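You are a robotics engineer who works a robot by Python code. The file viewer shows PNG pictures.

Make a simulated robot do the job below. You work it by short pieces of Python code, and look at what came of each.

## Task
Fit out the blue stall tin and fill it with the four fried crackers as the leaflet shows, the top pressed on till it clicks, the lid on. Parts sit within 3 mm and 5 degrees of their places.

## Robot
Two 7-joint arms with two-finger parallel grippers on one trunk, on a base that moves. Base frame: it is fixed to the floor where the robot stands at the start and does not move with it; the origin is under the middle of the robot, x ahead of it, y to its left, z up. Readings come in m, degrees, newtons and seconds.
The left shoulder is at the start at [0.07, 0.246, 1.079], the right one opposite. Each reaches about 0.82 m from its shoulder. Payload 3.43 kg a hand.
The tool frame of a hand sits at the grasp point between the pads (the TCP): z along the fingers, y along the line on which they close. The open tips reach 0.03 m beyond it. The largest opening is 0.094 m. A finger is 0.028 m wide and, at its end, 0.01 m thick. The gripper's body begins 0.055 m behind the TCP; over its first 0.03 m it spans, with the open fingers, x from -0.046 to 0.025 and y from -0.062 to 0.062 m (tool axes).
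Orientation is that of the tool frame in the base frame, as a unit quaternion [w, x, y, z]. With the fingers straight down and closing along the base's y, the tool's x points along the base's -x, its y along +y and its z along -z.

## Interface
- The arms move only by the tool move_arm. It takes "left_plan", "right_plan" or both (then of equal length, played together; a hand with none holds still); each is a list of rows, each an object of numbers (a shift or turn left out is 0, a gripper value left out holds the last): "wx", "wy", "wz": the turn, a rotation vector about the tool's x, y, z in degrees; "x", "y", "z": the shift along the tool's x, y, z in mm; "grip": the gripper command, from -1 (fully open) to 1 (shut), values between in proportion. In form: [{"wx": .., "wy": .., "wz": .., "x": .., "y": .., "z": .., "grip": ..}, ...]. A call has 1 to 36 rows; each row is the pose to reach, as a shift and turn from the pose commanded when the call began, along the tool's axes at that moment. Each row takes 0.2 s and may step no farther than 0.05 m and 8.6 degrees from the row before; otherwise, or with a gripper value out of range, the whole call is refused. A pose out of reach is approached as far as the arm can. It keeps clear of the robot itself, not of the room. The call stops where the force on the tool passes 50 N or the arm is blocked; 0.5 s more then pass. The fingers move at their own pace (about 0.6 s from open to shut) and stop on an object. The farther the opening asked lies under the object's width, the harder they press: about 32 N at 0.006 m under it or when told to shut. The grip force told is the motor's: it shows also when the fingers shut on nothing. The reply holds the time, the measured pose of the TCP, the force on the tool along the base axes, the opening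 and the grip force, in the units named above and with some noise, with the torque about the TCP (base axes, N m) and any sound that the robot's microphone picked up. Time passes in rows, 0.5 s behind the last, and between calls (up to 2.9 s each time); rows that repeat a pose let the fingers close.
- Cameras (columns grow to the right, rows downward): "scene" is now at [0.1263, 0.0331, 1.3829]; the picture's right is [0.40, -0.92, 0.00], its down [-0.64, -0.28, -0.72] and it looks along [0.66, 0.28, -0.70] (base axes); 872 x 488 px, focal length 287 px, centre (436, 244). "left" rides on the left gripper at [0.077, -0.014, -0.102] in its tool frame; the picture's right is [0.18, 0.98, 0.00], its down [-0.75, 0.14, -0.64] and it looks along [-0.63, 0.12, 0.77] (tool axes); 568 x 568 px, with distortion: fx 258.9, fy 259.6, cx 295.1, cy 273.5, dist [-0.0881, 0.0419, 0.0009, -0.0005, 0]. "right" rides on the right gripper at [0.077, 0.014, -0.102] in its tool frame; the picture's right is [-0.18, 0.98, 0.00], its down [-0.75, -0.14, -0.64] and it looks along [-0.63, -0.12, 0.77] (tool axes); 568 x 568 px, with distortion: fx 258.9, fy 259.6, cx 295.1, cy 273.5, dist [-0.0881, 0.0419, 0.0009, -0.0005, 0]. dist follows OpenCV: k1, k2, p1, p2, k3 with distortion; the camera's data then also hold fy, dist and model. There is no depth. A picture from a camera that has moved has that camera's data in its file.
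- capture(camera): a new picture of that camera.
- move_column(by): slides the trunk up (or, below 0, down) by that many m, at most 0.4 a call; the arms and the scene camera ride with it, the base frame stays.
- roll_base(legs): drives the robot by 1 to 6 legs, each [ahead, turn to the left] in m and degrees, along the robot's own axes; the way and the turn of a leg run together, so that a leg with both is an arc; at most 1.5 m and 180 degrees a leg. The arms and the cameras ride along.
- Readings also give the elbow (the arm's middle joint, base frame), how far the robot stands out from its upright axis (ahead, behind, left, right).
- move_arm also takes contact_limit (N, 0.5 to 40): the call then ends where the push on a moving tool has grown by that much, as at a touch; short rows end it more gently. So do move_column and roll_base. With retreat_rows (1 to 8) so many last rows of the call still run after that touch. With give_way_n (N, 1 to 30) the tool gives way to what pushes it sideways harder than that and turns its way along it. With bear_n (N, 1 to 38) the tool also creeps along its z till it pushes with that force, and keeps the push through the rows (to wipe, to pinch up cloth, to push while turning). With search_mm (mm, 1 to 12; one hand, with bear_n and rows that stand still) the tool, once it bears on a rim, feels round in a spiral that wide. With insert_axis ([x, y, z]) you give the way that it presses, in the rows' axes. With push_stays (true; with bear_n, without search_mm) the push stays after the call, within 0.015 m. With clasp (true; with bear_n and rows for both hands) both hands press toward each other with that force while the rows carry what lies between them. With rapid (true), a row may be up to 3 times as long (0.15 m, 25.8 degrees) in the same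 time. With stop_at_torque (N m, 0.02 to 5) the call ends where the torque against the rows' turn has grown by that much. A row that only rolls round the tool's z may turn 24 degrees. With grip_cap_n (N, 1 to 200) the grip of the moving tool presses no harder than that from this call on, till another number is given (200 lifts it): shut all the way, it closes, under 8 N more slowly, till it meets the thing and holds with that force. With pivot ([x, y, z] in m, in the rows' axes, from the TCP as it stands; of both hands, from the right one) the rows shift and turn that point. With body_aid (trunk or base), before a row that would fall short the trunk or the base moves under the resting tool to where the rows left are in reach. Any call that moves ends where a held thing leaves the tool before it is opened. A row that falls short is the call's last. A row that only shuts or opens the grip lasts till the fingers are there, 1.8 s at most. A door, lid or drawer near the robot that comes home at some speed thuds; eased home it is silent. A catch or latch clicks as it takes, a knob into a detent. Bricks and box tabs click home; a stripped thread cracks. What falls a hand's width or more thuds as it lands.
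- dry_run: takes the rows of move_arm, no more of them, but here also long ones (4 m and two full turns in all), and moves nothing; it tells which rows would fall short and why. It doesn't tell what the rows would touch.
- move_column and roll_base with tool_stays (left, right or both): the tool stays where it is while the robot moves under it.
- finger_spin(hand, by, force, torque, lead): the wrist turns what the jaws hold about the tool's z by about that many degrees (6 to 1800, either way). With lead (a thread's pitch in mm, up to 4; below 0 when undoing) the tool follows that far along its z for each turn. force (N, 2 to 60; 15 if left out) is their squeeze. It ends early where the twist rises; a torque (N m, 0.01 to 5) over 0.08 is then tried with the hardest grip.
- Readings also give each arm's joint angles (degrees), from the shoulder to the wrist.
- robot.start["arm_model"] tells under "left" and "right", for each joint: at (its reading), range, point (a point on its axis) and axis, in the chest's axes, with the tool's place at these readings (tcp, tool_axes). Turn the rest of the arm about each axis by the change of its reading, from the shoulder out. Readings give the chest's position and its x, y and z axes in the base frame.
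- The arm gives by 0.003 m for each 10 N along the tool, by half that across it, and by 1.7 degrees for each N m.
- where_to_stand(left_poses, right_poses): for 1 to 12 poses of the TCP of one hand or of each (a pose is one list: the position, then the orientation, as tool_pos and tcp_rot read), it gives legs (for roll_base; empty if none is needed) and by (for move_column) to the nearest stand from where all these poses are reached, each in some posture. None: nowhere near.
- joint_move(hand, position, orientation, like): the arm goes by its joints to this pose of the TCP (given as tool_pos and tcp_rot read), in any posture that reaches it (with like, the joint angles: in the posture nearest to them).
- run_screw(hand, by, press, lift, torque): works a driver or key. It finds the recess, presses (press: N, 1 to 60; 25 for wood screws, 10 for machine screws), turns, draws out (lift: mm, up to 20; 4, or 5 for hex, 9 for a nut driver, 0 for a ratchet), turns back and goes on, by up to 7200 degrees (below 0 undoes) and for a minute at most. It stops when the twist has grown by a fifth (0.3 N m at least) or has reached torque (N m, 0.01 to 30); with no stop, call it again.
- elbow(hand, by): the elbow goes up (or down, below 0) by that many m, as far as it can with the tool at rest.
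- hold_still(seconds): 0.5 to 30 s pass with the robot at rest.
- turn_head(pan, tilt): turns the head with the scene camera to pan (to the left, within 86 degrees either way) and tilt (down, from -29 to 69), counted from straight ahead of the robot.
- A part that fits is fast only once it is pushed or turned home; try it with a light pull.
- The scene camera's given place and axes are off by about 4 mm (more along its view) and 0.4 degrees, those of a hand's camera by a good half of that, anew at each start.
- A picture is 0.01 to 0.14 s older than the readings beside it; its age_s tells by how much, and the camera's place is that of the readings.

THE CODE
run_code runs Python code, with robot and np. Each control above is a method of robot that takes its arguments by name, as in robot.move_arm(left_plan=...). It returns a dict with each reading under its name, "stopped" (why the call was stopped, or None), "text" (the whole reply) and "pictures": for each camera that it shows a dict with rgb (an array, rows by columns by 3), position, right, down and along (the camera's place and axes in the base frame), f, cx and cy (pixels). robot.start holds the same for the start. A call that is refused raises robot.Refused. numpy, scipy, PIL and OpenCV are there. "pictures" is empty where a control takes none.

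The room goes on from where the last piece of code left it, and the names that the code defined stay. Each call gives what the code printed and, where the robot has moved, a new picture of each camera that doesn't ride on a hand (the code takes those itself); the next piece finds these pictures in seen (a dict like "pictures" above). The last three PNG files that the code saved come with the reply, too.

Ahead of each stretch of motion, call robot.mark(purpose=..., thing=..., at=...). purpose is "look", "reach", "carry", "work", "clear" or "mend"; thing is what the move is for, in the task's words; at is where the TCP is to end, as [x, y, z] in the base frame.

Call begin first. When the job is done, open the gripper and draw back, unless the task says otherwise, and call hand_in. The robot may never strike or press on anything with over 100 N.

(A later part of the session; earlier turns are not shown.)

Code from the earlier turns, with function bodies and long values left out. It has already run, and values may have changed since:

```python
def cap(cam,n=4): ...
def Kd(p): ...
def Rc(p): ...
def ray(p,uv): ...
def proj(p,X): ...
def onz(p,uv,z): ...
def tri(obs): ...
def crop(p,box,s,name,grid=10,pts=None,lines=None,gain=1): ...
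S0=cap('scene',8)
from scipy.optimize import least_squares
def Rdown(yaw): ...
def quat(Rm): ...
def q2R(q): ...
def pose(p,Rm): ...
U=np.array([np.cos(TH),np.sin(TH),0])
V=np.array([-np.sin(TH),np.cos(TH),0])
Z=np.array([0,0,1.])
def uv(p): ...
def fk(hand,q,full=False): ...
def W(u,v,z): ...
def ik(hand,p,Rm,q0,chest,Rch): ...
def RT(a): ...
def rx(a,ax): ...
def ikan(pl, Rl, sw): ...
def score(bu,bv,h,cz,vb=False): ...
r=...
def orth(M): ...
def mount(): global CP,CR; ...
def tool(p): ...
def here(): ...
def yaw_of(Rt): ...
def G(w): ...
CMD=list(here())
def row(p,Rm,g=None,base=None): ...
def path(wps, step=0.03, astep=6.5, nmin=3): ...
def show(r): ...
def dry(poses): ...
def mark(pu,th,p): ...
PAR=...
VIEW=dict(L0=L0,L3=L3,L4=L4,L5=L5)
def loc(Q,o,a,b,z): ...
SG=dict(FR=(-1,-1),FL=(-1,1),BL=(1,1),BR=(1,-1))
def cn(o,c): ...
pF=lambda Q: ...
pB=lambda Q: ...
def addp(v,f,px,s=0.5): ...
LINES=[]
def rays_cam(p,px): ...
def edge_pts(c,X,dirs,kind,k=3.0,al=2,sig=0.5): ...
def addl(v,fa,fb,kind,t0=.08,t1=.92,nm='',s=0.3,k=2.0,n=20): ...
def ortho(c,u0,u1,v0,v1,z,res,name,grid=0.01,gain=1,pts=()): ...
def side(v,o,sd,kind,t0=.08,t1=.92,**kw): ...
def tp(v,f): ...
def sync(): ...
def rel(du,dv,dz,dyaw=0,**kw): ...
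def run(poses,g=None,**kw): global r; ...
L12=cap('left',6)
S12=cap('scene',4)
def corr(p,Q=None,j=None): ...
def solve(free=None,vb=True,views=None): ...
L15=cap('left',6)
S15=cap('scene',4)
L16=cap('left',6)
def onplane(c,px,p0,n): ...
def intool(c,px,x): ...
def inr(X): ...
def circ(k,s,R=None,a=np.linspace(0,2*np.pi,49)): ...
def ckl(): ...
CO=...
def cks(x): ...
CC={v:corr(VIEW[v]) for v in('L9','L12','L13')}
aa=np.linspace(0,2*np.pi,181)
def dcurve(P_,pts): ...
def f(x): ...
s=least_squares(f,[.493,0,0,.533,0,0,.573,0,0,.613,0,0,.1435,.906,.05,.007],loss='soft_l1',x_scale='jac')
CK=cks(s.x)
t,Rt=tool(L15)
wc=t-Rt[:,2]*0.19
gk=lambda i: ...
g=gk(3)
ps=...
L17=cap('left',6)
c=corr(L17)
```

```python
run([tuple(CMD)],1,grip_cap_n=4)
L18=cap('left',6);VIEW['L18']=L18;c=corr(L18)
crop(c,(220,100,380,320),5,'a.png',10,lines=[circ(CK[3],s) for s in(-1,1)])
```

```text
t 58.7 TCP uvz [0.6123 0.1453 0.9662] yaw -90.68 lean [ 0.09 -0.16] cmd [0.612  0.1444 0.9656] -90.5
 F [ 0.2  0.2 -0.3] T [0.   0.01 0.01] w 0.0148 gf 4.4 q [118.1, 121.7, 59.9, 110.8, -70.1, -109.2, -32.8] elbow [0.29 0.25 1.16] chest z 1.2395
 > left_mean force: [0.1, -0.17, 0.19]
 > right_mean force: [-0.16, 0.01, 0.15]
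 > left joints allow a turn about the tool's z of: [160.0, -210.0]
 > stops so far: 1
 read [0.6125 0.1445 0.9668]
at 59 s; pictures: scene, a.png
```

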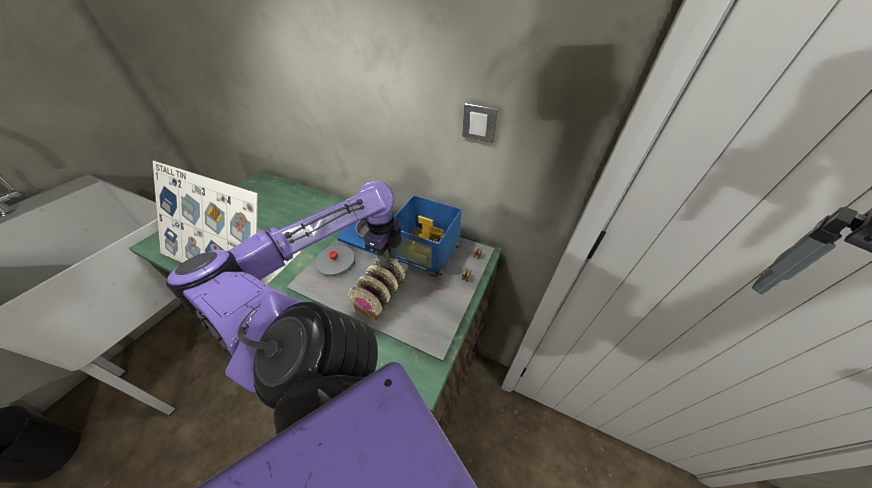

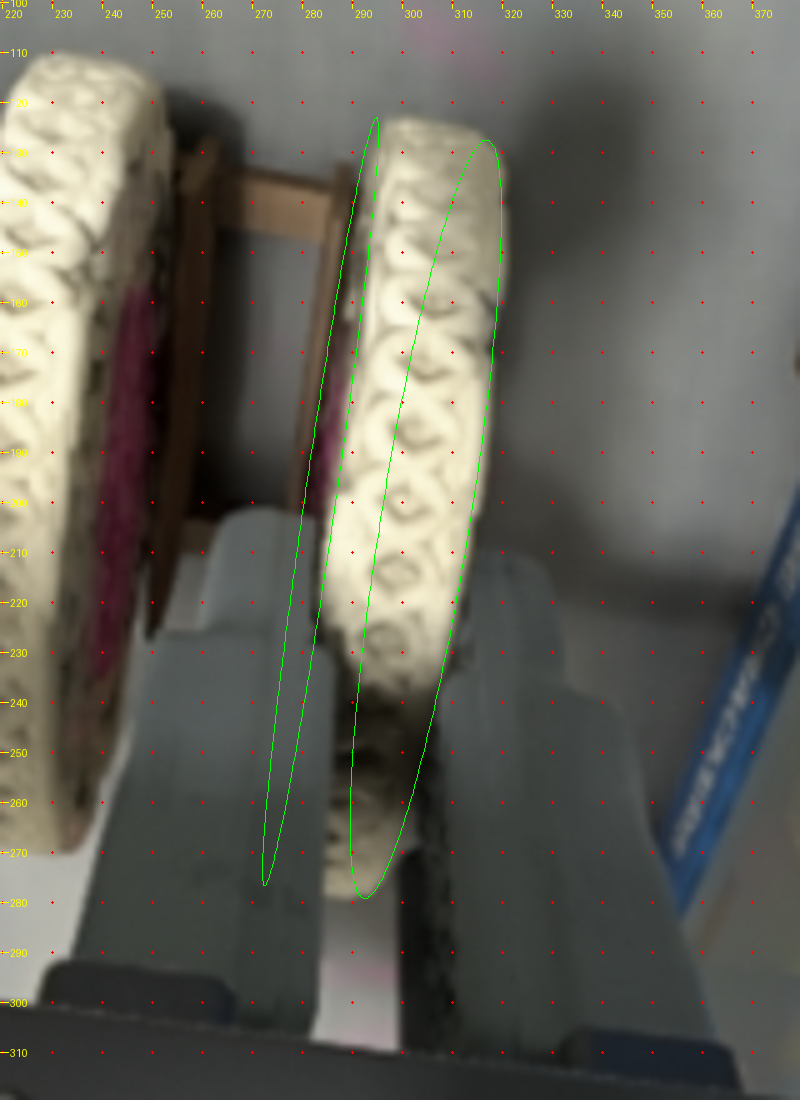

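```python
SL=[.7199,.7515,.8026,.8339]
def place(su,tilt,dz,sv=.1085):
    Rm=rx(np.radians(tilt),V)@RT(-90.35)   # tilt>0: hand leans to +u
    return W(su,sv,.876+dz)-Rm[:,2]*.094,Rm
su,tl=SL[3]-.0002,-2.3
print(uv(place(su,tl,0)[0]))
mark('carry','first fried cracker',place(su,tl,0)[0])
g=CMD[0].copy();Rg=CMD[1]
pe,Re=place(su,tl,.046)
ps=path([(g+Z*.05,Rg),(g+W(.025,-.005,.135),Rg),(W(.72,.122,1.128),RT(-90.4)),(W(.805,.11,1.118),Re),(pe+W(-.001,0,.065),Re),(pe,Re)],step=0.026)
dry(ps)
print(np.array([uv(p+Rm[:,2]*.11) for p,Rm in ps]).round(3))
```

```text
[0.8299 0.1085 0.9699]
every row is in reach
[[0.612 0.144 0.864]
 [0.612 0.144 0.881]
 [0.612 0.144 0.906]
 [0.614 0.144 0.931]
 [0.62  0.143 0.956]
 [0.629 0.141 0.979]
 [0.646 0.138 0.997]
 [0.668 0.133 1.008]
 [0.692 0.127 1.015]
 [0.716 0.123 1.018]
 [0.742 0.119 1.017]
 [0.768 0.115 1.015]
 [0.794 0.112 1.012]
 [0.818 0.109 1.002]
 [0.831 0.109 0.981]
 [0.834 0.108 0.956]
 [0.834 0.108 0.931]
 [0.834 0.108 0.914]
 [0.834 0.109 0.906]]
at 59 s; pictures: scene
```

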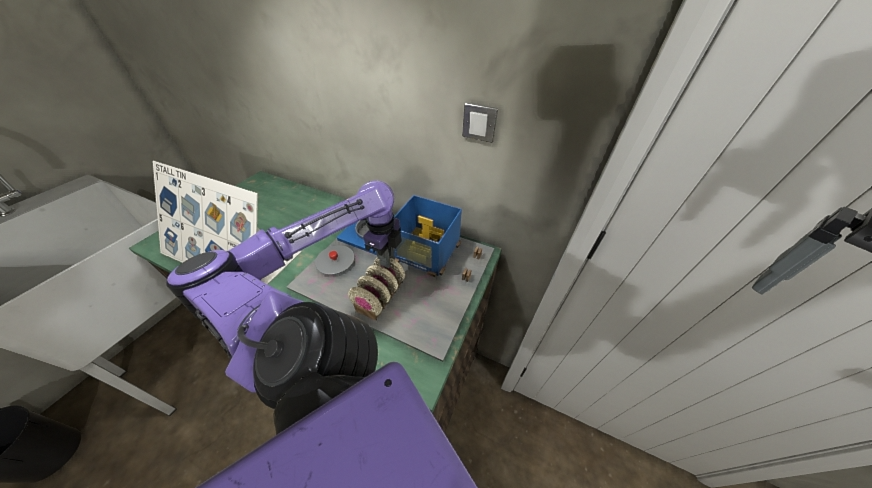

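```python
run(ps)
def held(c,h=0.0075):
    a=np.linspace(0,2*np.pi,49);Rt=c['Rt'];ce=c['tcp']+Rt[:,2]*.060
    return [ce+Rt[:,1]*s*h+.0496*(np.cos(a)[:,None]*Rt[:,0]+np.sin(a)[:,None]*Rt[:,2]) for s in(-1,1)]
DV=[.7095,.7302,.7413,.7618,.7925,.8128,.8237,.8440]
def divl(): return [[W(u+.0002,.1425,.8938),W(u-.0002,.0745,.8938)] for u in DV]
def tinl(): return [[cn('t',k)(PAR) for k in('FR','FL','BL','BR','FR')]]
L19=cap('left',6);VIEW['L19']=L19;c=corr(L19)
crop(c,(0,0,568,340),3,'a.png',20,lines=tinl())
crop(c,(200,90,380,320),6,'b.png',10,lines=held(c)+divl())
```

```text
t 62.9 TCP uvz [0.8315 0.1088 1.0157] yaw -90.5 lean [ 2.16 -0.03] cmd [0.8299 0.1085 1.0159] -90.35
 F [-0.  -0.9 -0.6] T [ 0.    0.   -0.03] w 0.0147 gf 4.1 q [96.0, 71.7, 74.1, 53.3, -53.2, -97.1, -50.3] elbow [0.49 0.14 1.25] chest z 1.2393
 > left joints allow a turn about the tool's z of: [120.0, -220.0]
 > stops so far: 1
 read [0.8302 0.108  1.0166]
at 63 s; pictures: scene, a.png, b.png
```

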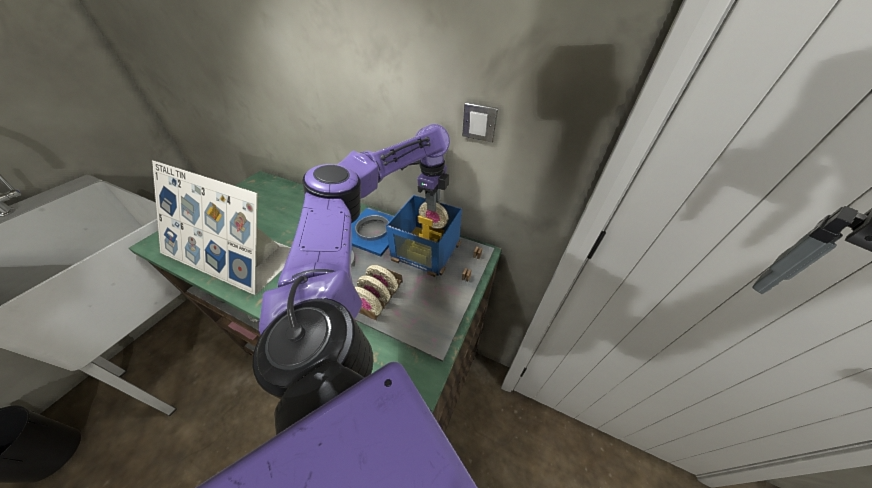

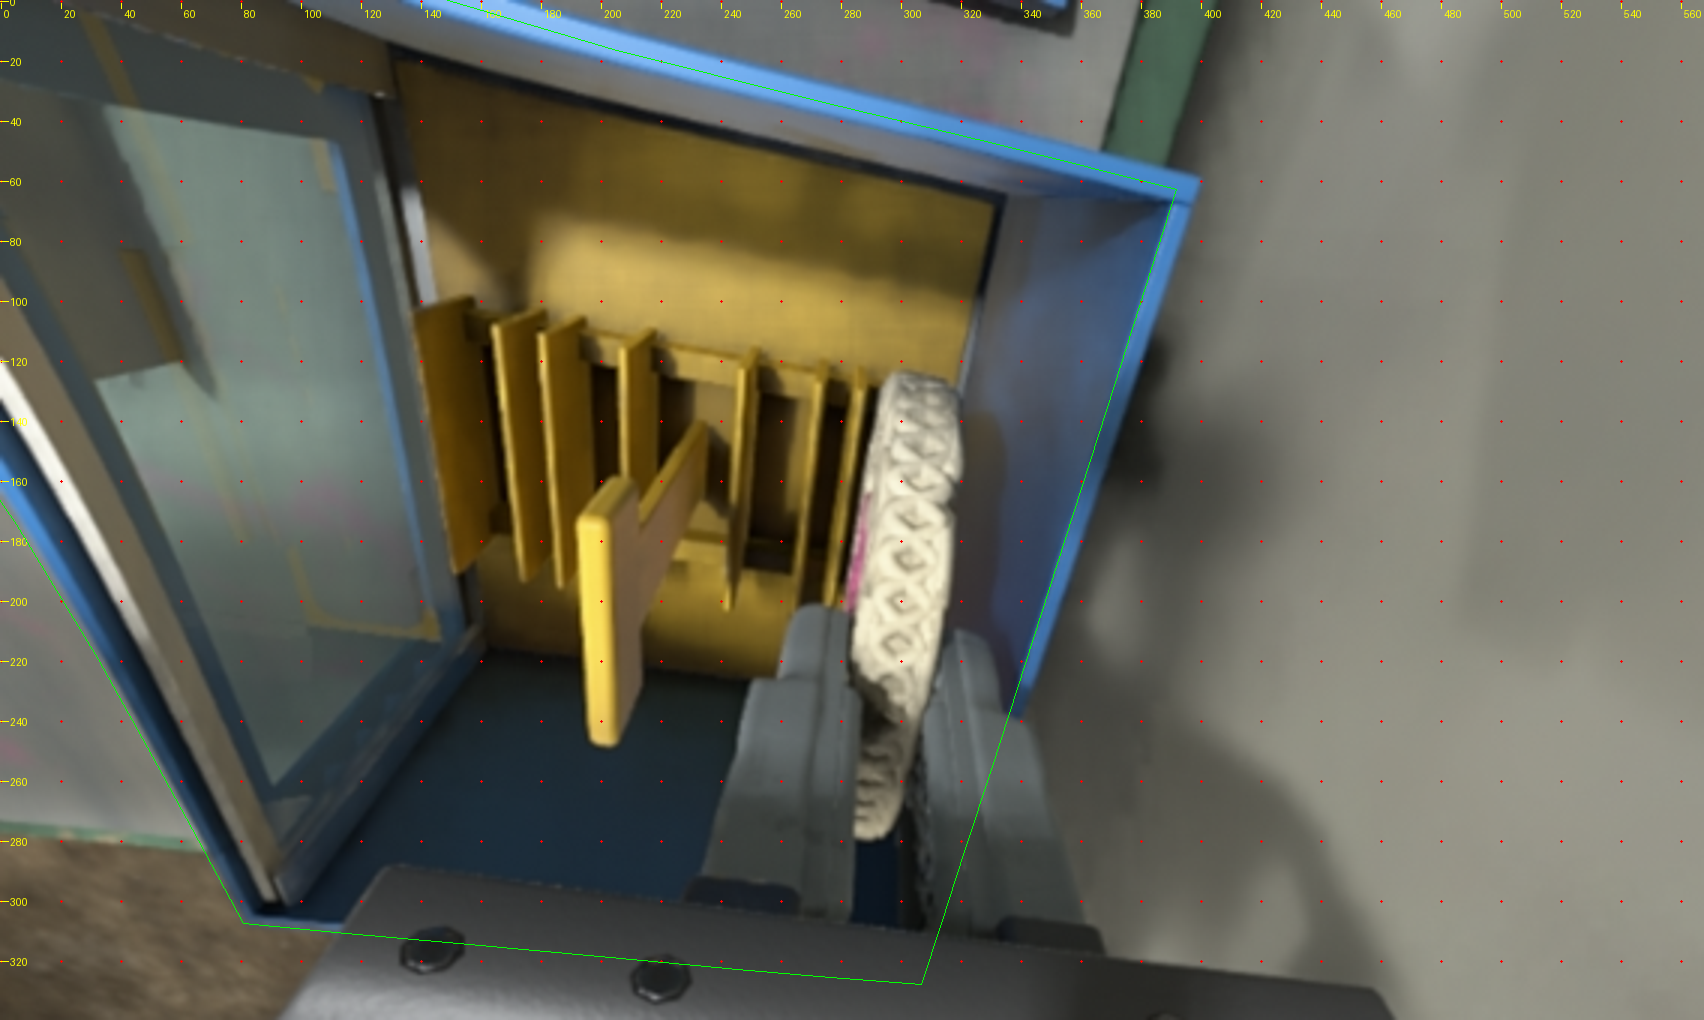

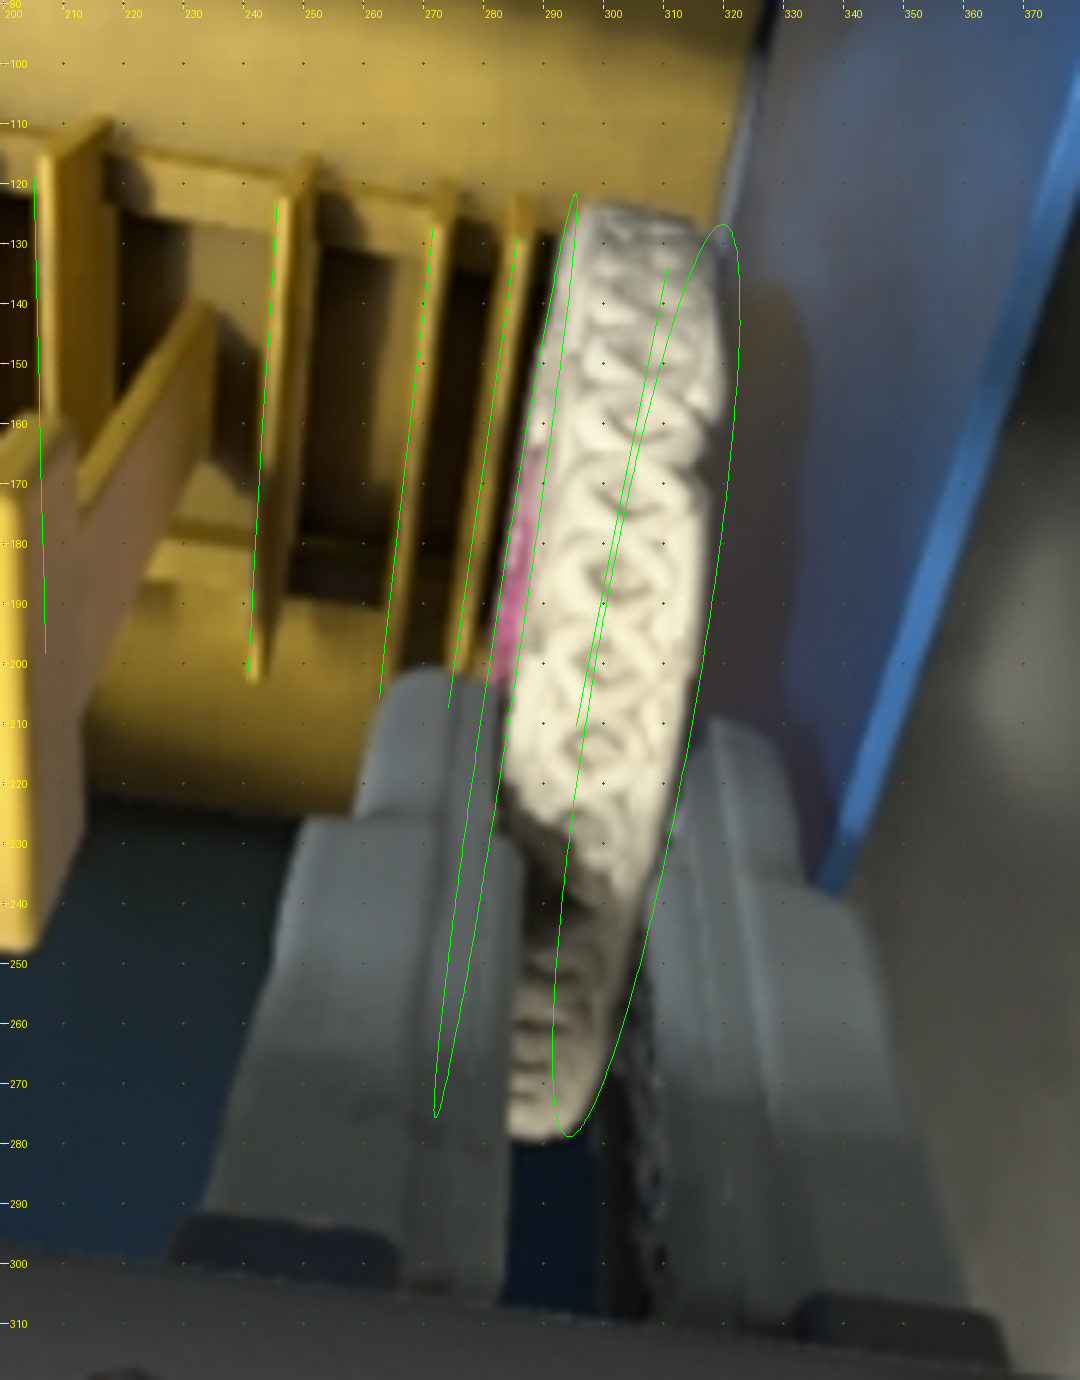

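```python
def fitview(v,p,divs=(),sides=()):
    VIEW[v]=p
    for it in range(2):
        for i in divs:
            a,b=divl()[i];addl(v,lambda Q,a=a:a,lambda Q,b=b:b,'ridge',.05,.5,'d%d'%i,s=0.4,k=2.2,n=10)
        for sd,t0,t1 in sides: side(v,'t',sd,'bridge',t0,t1,s=0.8,k=3)
        solve(free=[],views=[v],vb=it==1)
    c=corr(p);print('true tcp',uv(c['tcp']),'slot point',uv(c['tcp']+c['Rt'][:,2]*.094),'yaw',yaw_of(c['Rt']));return c
addp('L19',cn('t','BL'),(395,62),1)
c=fitview('L19',L19,(1,2,3,4,5,6),[('B',.5,.8)])
err=uv(c['tcp']+c['Rt'][:,2]*.094)[:2]-np.array([su,.1085]);print(err)
def setdown(err):
    p0=CMD[0]-W(err[0],err[1],0)
    dz=np.cumsum([.003]+[.004]*9+[.002,.002]+[.001]*9)
    return run([(p0-Z*d,CMD[1]) for d in dz],contact_limit=2)
if np.abs(err).max()<.002:
    setdown(err)
    L20=cap('left',6);c=corr(L20)
    crop(c,(200,90,380,320),6,'b.png',10,lines=held(c)+divl())
```

```text
few L19 d1
few L19 d2

pts [('L19', (395.0, 62.0), array([-1.2, -0.1]))]
lines [('L19', 'd1', array([-0.5, -0.6])), ('L19', 'd2', array([-0.5, -0.5])), ('L19', 'd4', array([0.4, 0.5])), ('L19', 'd5', array([0.4, 0.6])), ('L19', 'd6', array([0.6, 0.6])), ('L19', 'tB', array([2.1, 0.7]))]
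jit {'L19': array([-1.07, -0.39,  1.09, -0.02,  0.  ,  0.01])}
cost 15.178729685575474 38
true tcp [0.8305 0.1084 1.0168] slot point [0.834  0.1083 0.9229] yaw -90.49075572642458
[ 0.0003 -0.0002]
t 66.2 TCP uvz [0.8306 0.1098 0.9748] yaw -90.38 lean [ 2.02 -0.18] cmd [0.8296 0.1087 0.9744] -90.35
 F [-0.2  0.1 -0.2] T [ 0.01 -0.03  0.01] w 0.0147 gf 4.8 q [91.3, 70.3, 71.9, 51.5, -52.9, -89.5, -54.4] elbow [0.5  0.14 1.23] chest z 1.2392
 > left joints allow a turn about the tool's z of: [120.0, -230.0]
 > stops so far: 1
 > stopped in row 14 (left hand): the force on the tool changed by as much as was asked; the commanded pose now lies on the row's line, as far along as the tool got
 read [0.8295 0.1094 0.9741]
at 66 s; pictures: scene, b.png
```

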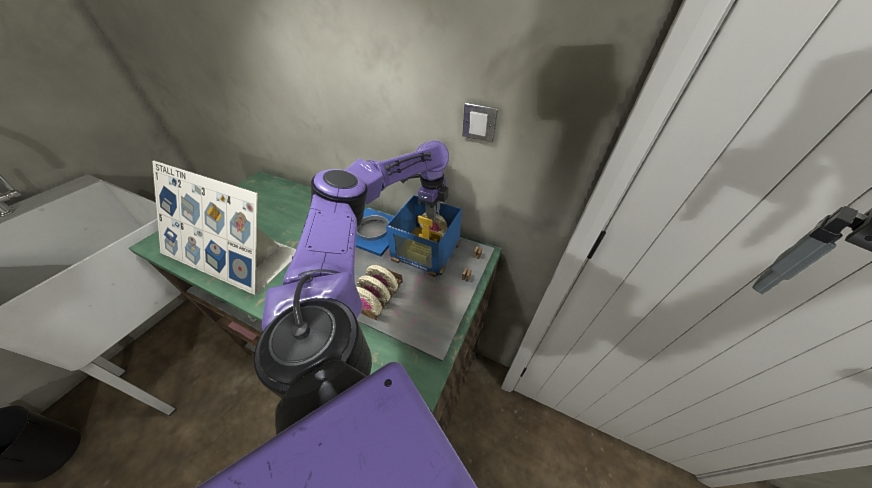

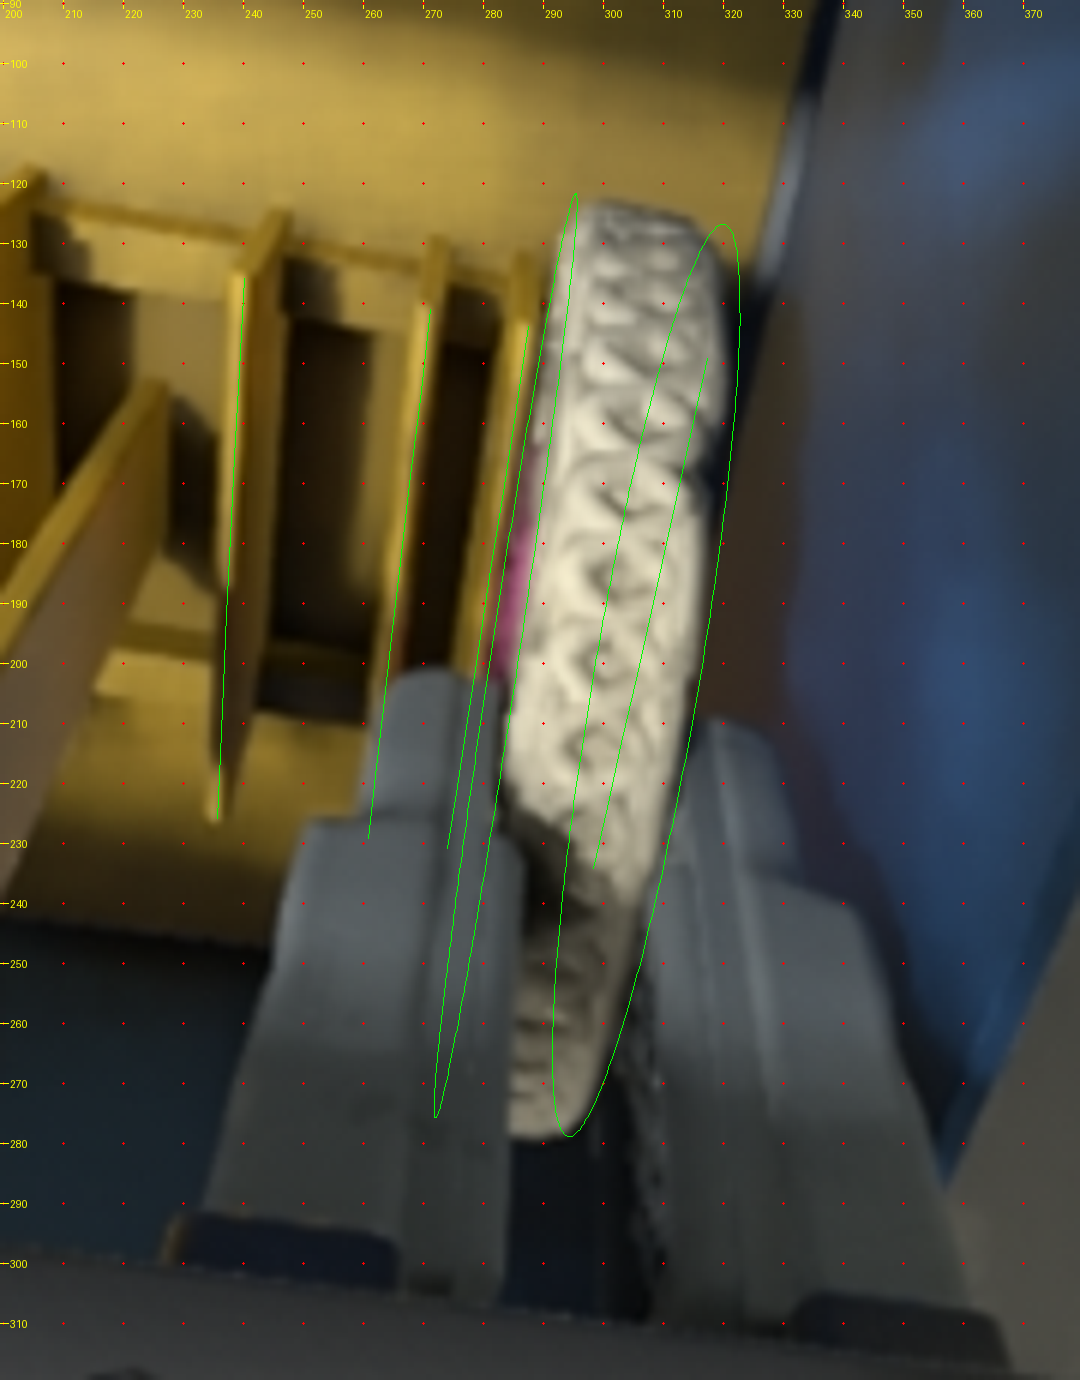

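```python
def release(name):
    up=CMD[0]-CMD[1][:,2]*.065
    mark('clear',name,up)
    run([tuple(CMD)],G(0.0185))
    run(path([(up,CMD[1])],step=0.022))
release('first fried cracker')
L21=cap('left',6);c=fitview('L21',L21,(3,4,5),[('B',.5,.8)])
def seat(i,du=0,l=0): return [circ(dict(u=SL[i]+du,v=.1085,z=.9125,R=.0496,h=.0068,l=l,y=-.35),s) for s in(-1,1)]
crop(c,(190,70,380,290),6,'b.png',10,lines=seat(3)+divl())
```

```text
t 66.7 TCP uvz [0.8296 0.1089 0.9728] yaw -90.41 lean [ 2.08 -0.16] cmd [0.8296 0.1087 0.9744] -90.35
 F [ 0.2  0.3 -1. ] T [0.   0.   0.03] w 0.0188 gf 0.1 q [91.4, 70.5, 71.9, 51.9, -53.0, -89.4, -54.2] elbow [0.5  0.14 1.23] chest z 1.2392
 > left_mean force: [-0.21, -0.02, 0.13]
 > right_mean force: [0.22, -0.21, -0.22]
 > left joints allow a turn about the tool's z of: [120.0, -230.0]
 > stops so far: 1
 read [0.83   0.1092 0.9727]
t 68.2 TCP uvz [0.8271 0.1104 1.0376] yaw -90.42 lean [ 2.12 -0.1 ] cmd [0.827  0.1087 1.0394] -90.35
 F [ 1.2 -0.6  0.1] T [-0.03  0.01  0.02] w 0.0188 gf 0.2 q [100.9, 72.9, 72.0, 55.2, -52.3, -100.6, -48.0] elbow [0.49 0.15 1.25] chest z 1.2393
 > left joints allow a turn about the tool's z of: [120.0, -220.0]
 > stops so far: 1
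 read [0.8295 0.1104 1.0395]

pts []
lines [('L21', 'd5', array([0.4, 0.7])), ('L21', 'tB', array([1.4, 0.8]))]
jit {'L21': array([ 0.36, -0.01, -0.32,  0.01, -0.03,  0.01])}
cost 6.90558473579672 30
true tcp [0.8275 0.1104 1.0373] slot point [0.8311 0.1103 0.9434] yaw -90.41327257924075
at 68 s; pictures: scene, b.png
```

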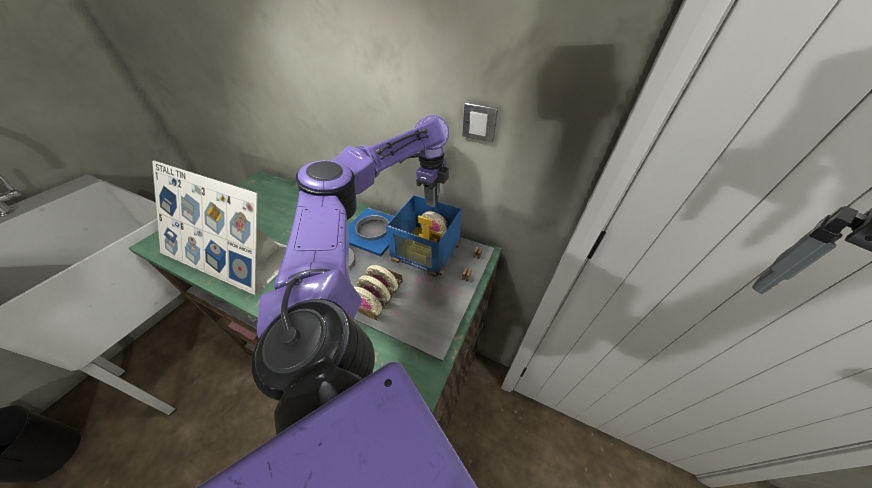

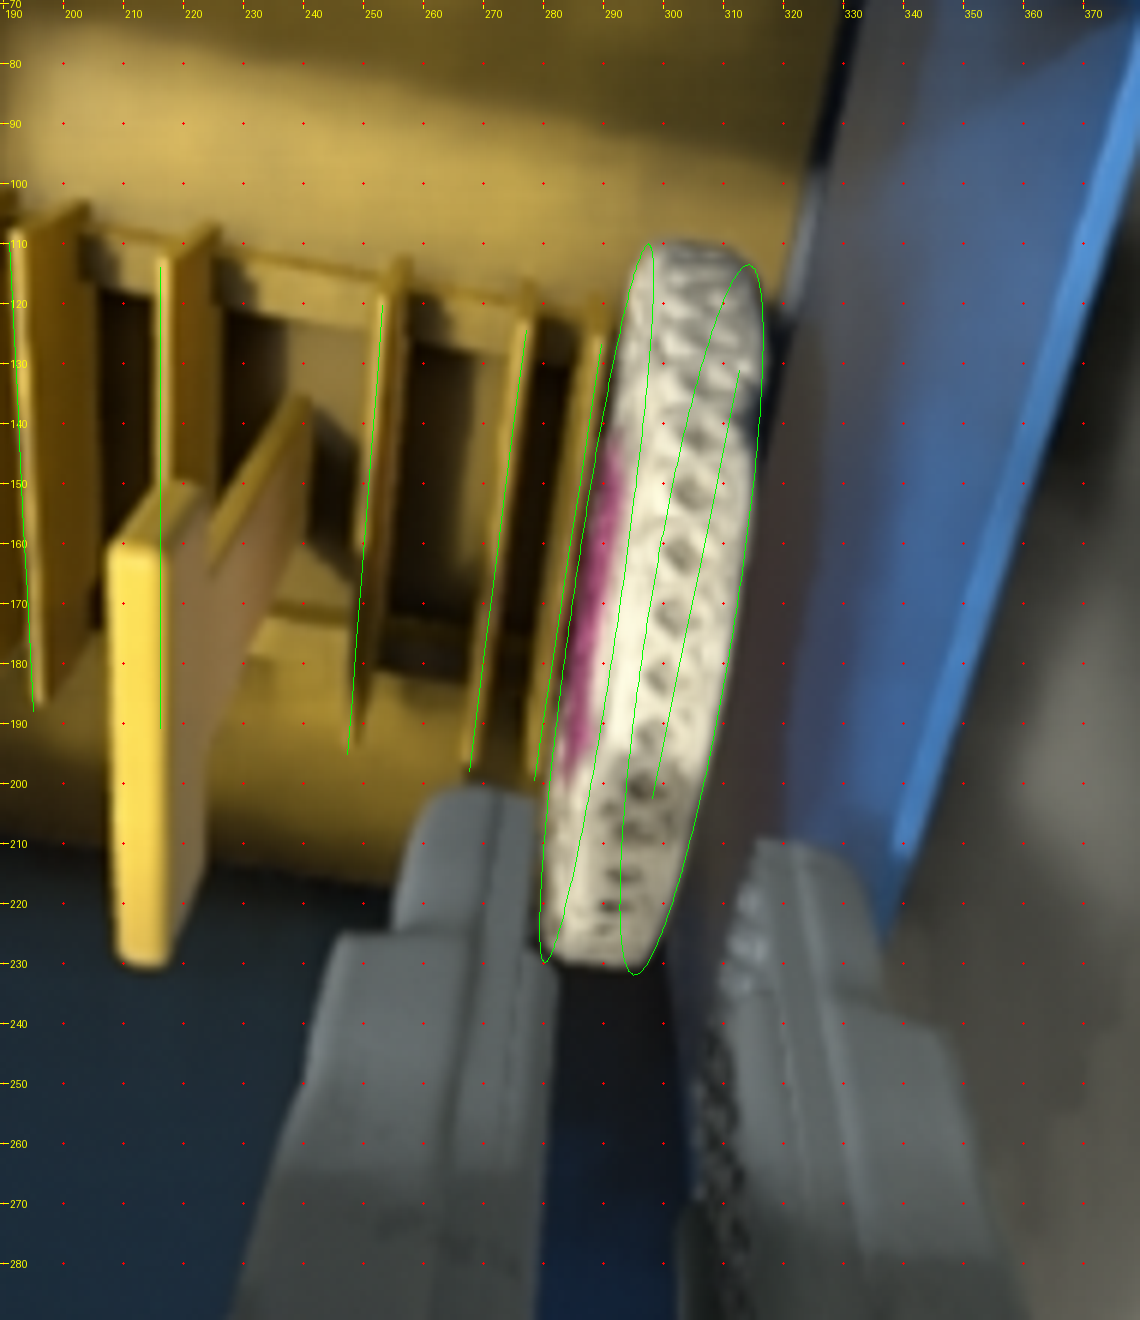

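```python
CMD[0]=CMD[0]+W(.0004,.0005,-.0009)
SL=[.7772+(s-.777)*.991 for s in SL];DV=[.7772+(s-.777)*.991 for s in DV];print(SL)
def fetch(i,name):
    g=gk(i)+W(0,-.0004,.0005);mark('reach',name,g);p=uv(CMD[0])
    mid=W(min(p[0]-.05,.69),.125,1.056)
    ps=path([(mid,RT(-90.5)),(g+W(.005,0,.055),RT(-90.6)),(g,RT(-90.6))],step=0.03)
    t=robot.dry_run(left_plan=[row(p,Rm) for p,Rm in ps])['text'];print(t)
    if t!='every row is in reach': return None
    run(ps,G(0.028))
    L=cap('left',4);c=corr(L)
    crop(c,(100,70,400,330),4,'a.png',20,lines=[circ(k,s) for k in CK[:i+1] for s in(-1,1)]);return L
L22=fetch(2,'second fried cracker')
```

```text
[0.7206138999999999, 0.7519294999999999, 0.8025696, 0.8335878999999999]
every row is in reach
t 71.2 TCP uvz [0.5715 0.1446 0.9669] yaw -90.92 lean [-0.11 -0.1 ] cmd [0.5721 0.144  0.9661] -90.6
 F [ 0.2 -1.4  0.3] T [0.01 0.04 0.02] w 0.0277 gf 0.0 q [108.8, 127.7, 65.9, 119.2, -70.3, -106.7, -33.0] elbow [0.25 0.25 1.18] chest z 1.2393
 > left joints allow a turn about the tool's z of: [160.0, -210.0]
 > stops so far: 1
 read [0.5703 0.1454 0.9679]
at 71 s; pictures: scene, a.png
```

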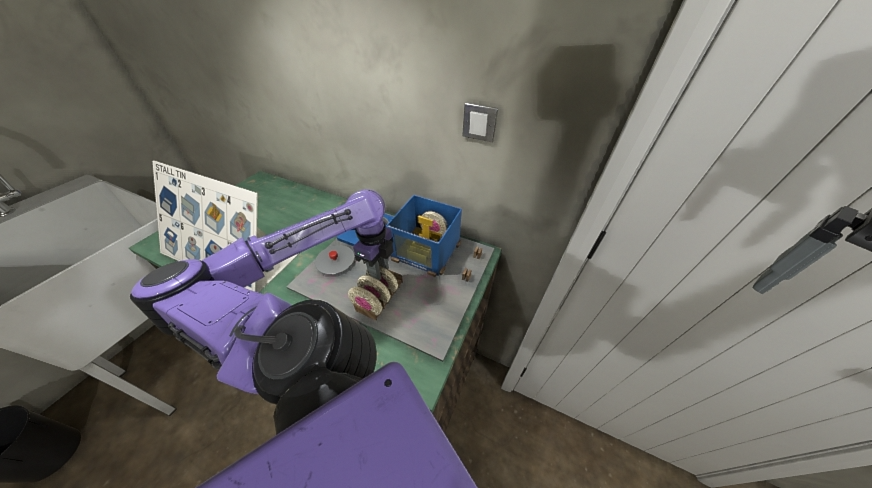

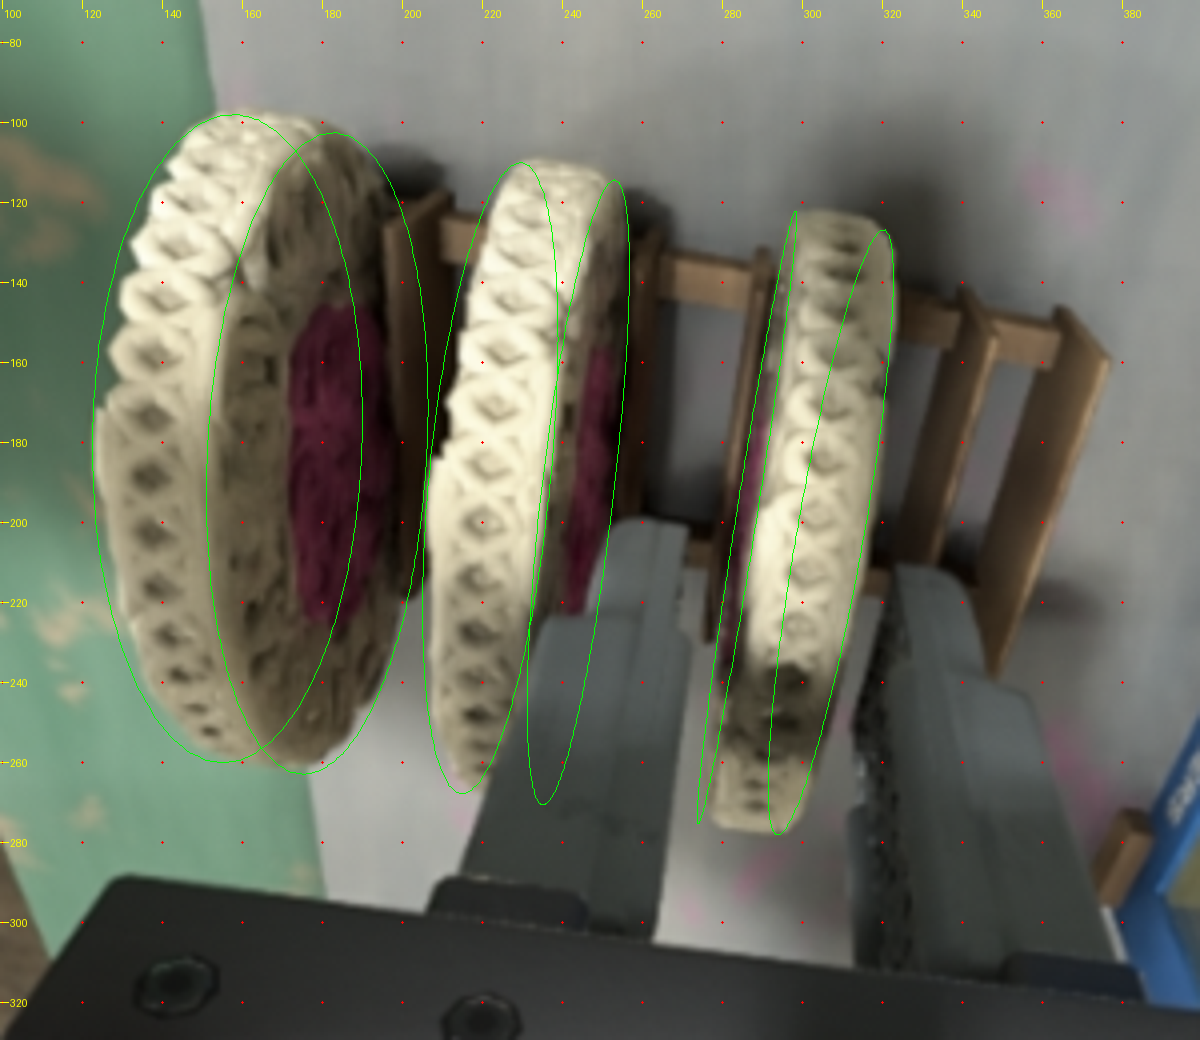

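```python
def carry(su,tl,name,du=0):
    run([(CMD[0]+U*du,CMD[1])]*(2 if du else 1),[G(.028),1] if du else 1,grip_cap_n=4)
    if not .013<r['left_gripper_width']<.017: print('odd width');return False
    mark('carry',name,place(su,tl,.003)[0])
    g=CMD[0].copy();Rg=CMD[1];pe,Re=place(su,tl,.046);gu=g@U
    w=[(g+Z*.05,Rg),(W(gu+(.66-gu)*.55,.135,1.103),Rg)]
    if su<.76: w+=[(W(.688,.116,1.128),Re),(W(pe@U-.003,.109,1.108),Re),(pe+W(.001,0,.05),Re),(pe,Re)]
    else: w+=[(W(.70,.122,1.128),RT(-90.4)),(W(.785,.11,1.118),Re),(pe+W(0,0,.07),Re),(pe,Re)]
    ps=path(w,step=0.026)
    t=robot.dry_run(left_plan=[row(p,Rm) for p,Rm in ps])['text'];print(t)
    b=np.array([uv(p+Rm[:,2]*.11) for p,Rm in ps]);bb=np.vstack([np.linspace(b[i],b[i+1],10) for i in range(len(b)-1)])
    def cl(u0,u1,z): return np.hypot(np.maximum(0,np.maximum(u0-.0075-bb[:,0],bb[:,0]-u1-.0075)),np.maximum(0,bb[:,2]-z)).min()
    cls=cl(.689,.697,.992),cl(.774,.781,.984);print('clear',cls)
    if t!='every row is in reach' or min(cls)<.011: print(b.round(3));return False
    run(ps);return True
su,tl=SL[0]+.0002,1.7
if carry(su,tl,'second fried cracker',.0008):
    L23=cap('left',6);c=fitview('L23',L23,(2,3,4,5),[('F',.25,.6)])
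    crop(c,(180,70,420,320),5,'b.png',10,lines=held(c)+divl())
```

```text
t 72.5 TCP uvz [0.5733 0.1442 0.9682] yaw -90.57 lean [-0.18 -0.08] cmd [0.5729 0.144  0.9661] -90.6
 F [1.1 0.3 0.9] T [0.02 0.02 0.03] w 0.0148 gf 4.5 q [108.8, 127.3, 66.0, 118.8, -70.1, -106.6, -32.8] elbow [0.25 0.25 1.18] chest z 1.2393
 > left joints allow a turn about the tool's z of: [160.0, -210.0]
 > stops so far: 1
 read [0.5728 0.1446 0.9677]
every row is in reach
clear (np.float64(0.011277282750587274), np.float64(0.04516655929651803))
t 76.1 TCP uvz [0.7241 0.1087 1.016 ] yaw -90.51 lean [-1.99 -0.12] cmd [0.7236 0.1085 1.016 ] -90.35
 F [-0.4  0.8  0. ] T [0.   0.01 0.  ] w 0.0148 gf 4.8 q [94.6, 93.2, 80.5, 87.1, -56.0, -104.9, -33.9] elbow [0.41 0.21 1.24] chest z 1.2403
 > left joints allow a turn about the tool's z of: [130.0, -200.0]
 > stops so far: 1
 read [0.7238 0.1082 1.0166]
noisy L23 tF 0.8689888898629983 19
noisy L23 tF 1.036367977057776 15

pts []
lines [('L23', 'd2', array([-1.5, -0.9])), ('L23', 'd5', array([0.5, 0.4])), ('L23', 'tF', array([-0.1, -2.8]))]
jit {'L23': array([-0.59,  0.02,  0.01, -0.  ,  0.03,  0.01])}
cost 13.95918922175362 32
true tcp [0.7235 0.1087 1.016 ] slot point [0.7201 0.1085 0.9221] yaw -90.50222351622152
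at 76 s; pictures: scene, b.png
```

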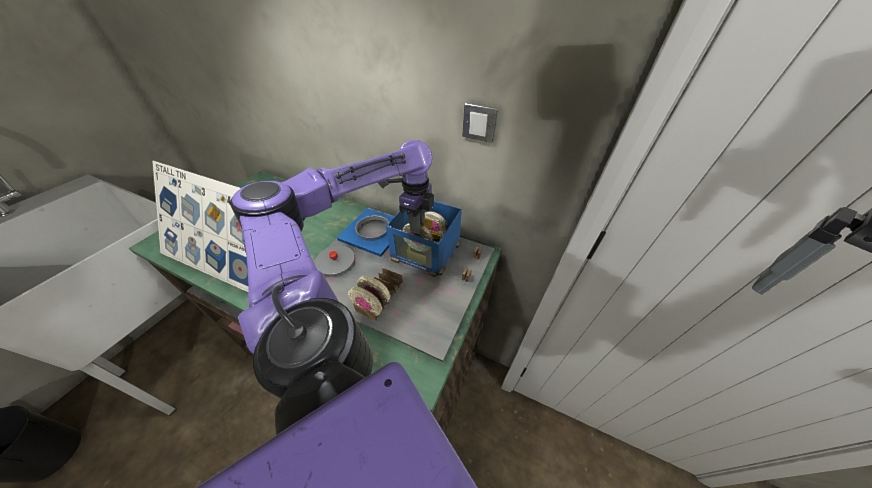

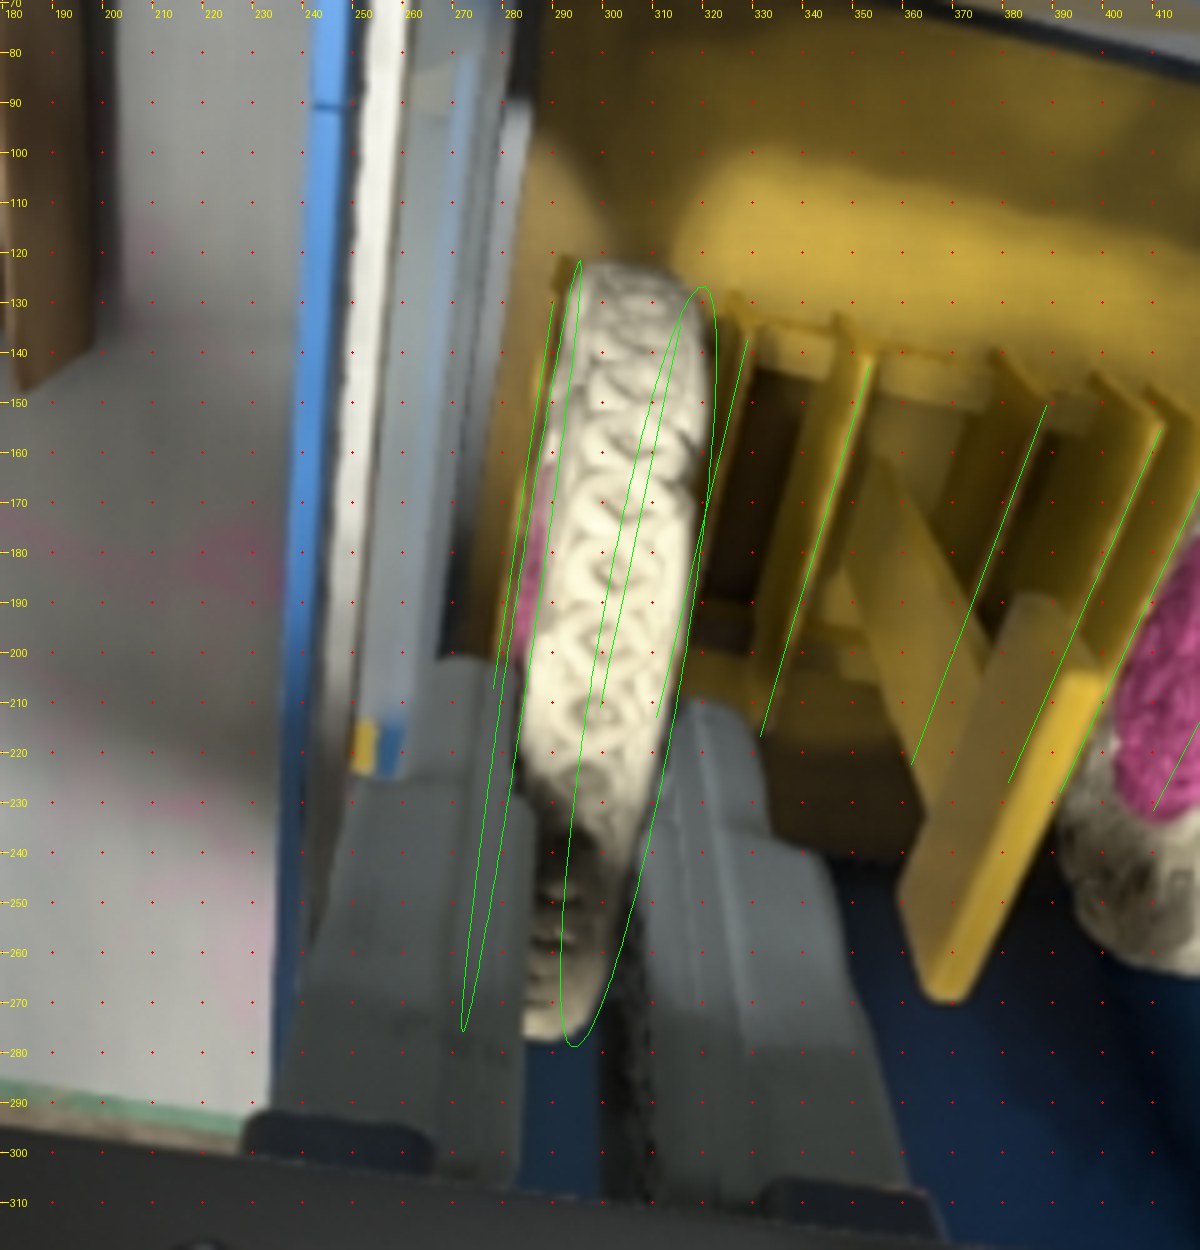

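```python
setdown(np.array([-.0006,0]))
if r['stopped'] and CMD[0][2]<.977:
    release('second fried cracker')
    L24=cap('left',6);c=fitview('L24',L24,(3,5),[])
    crop(c,(210,70,480,290),5,'b.png',10,lines=seat(0)+seat(3)+divl())
```

```text
t 79.3 TCP uvz [0.7235 0.1093 0.9744] yaw -90.46 lean [-1.89 -0.22] cmd [0.7242 0.1085 0.9746] -90.35
 F [ 0.3 -0.7 -0.2] T [-0.01 -0.04 -0.02] w 0.0148 gf 4.4 q [92.1, 92.0, 76.1, 85.5, -59.3, -95.7, -38.6] elbow [0.42 0.22 1.24] chest z 1.2403
 > left joints allow a turn about the tool's z of: [130.0, -210.0]
 > stops so far: 1
 > stopped in row 14 (left hand): the force on the tool changed by as much as was asked; the commanded pose now lies on the row's line, as far along as the tool got
 read [0.7247 0.111  0.9748]
t 79.9 TCP uvz [0.7235 0.1097 0.974 ] yaw -90.44 lean [-1.89 -0.23] cmd [0.7242 0.1085 0.9746] -90.35
 F [0.1 0.6 0.7] T [-0.   -0.01  0.02] w 0.0188 gf 0.1 q [92.1, 92.0, 76.0, 85.5, -59.3, -95.6, -38.6] elbow [0.42 0.22 1.24] chest z 1.2403
 > left_mean force: [-0.42, -0.25, 0.47]
 > right_mean force: [0.22, -0.11, 0.07]
 > left joints allow a turn about the tool's z of: [130.0, -210.0]
 > stops so far: 1
 read [0.7248 0.1113 0.9745]
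t 81.3 TCP uvz [0.7266 0.1079 1.0397] yaw -90.56 lean [-1.83 -0.28] cmd [0.7261 0.1085 1.0396] -90.35
 F [-0.3  0.  -0.2] T [-0.   -0.01 -0.03] w 0.0188 gf 0.0 q [97.6, 93.1, 81.2, 86.7, -53.8, -110.1, -31.6] elbow [0.41 0.21 1.23] chest z 1.2403
 > left joints allow a turn about the tool's z of: [140.0, -200.0]
 > stops so far: 1
 read [0.727  0.1083 1.0396]

pts []
lines []
jit {'L24': array([-0.3 ,  0.  , -0.08, -0.  ,  0.01, -0.  ])}
cost 1.5341593922362229 26
true tcp [0.7262 0.1079 1.0396] slot point [0.7232 0.1075 0.9456] yaw -90.56426595095829
at 81 s; pictures: scene, b.png
```

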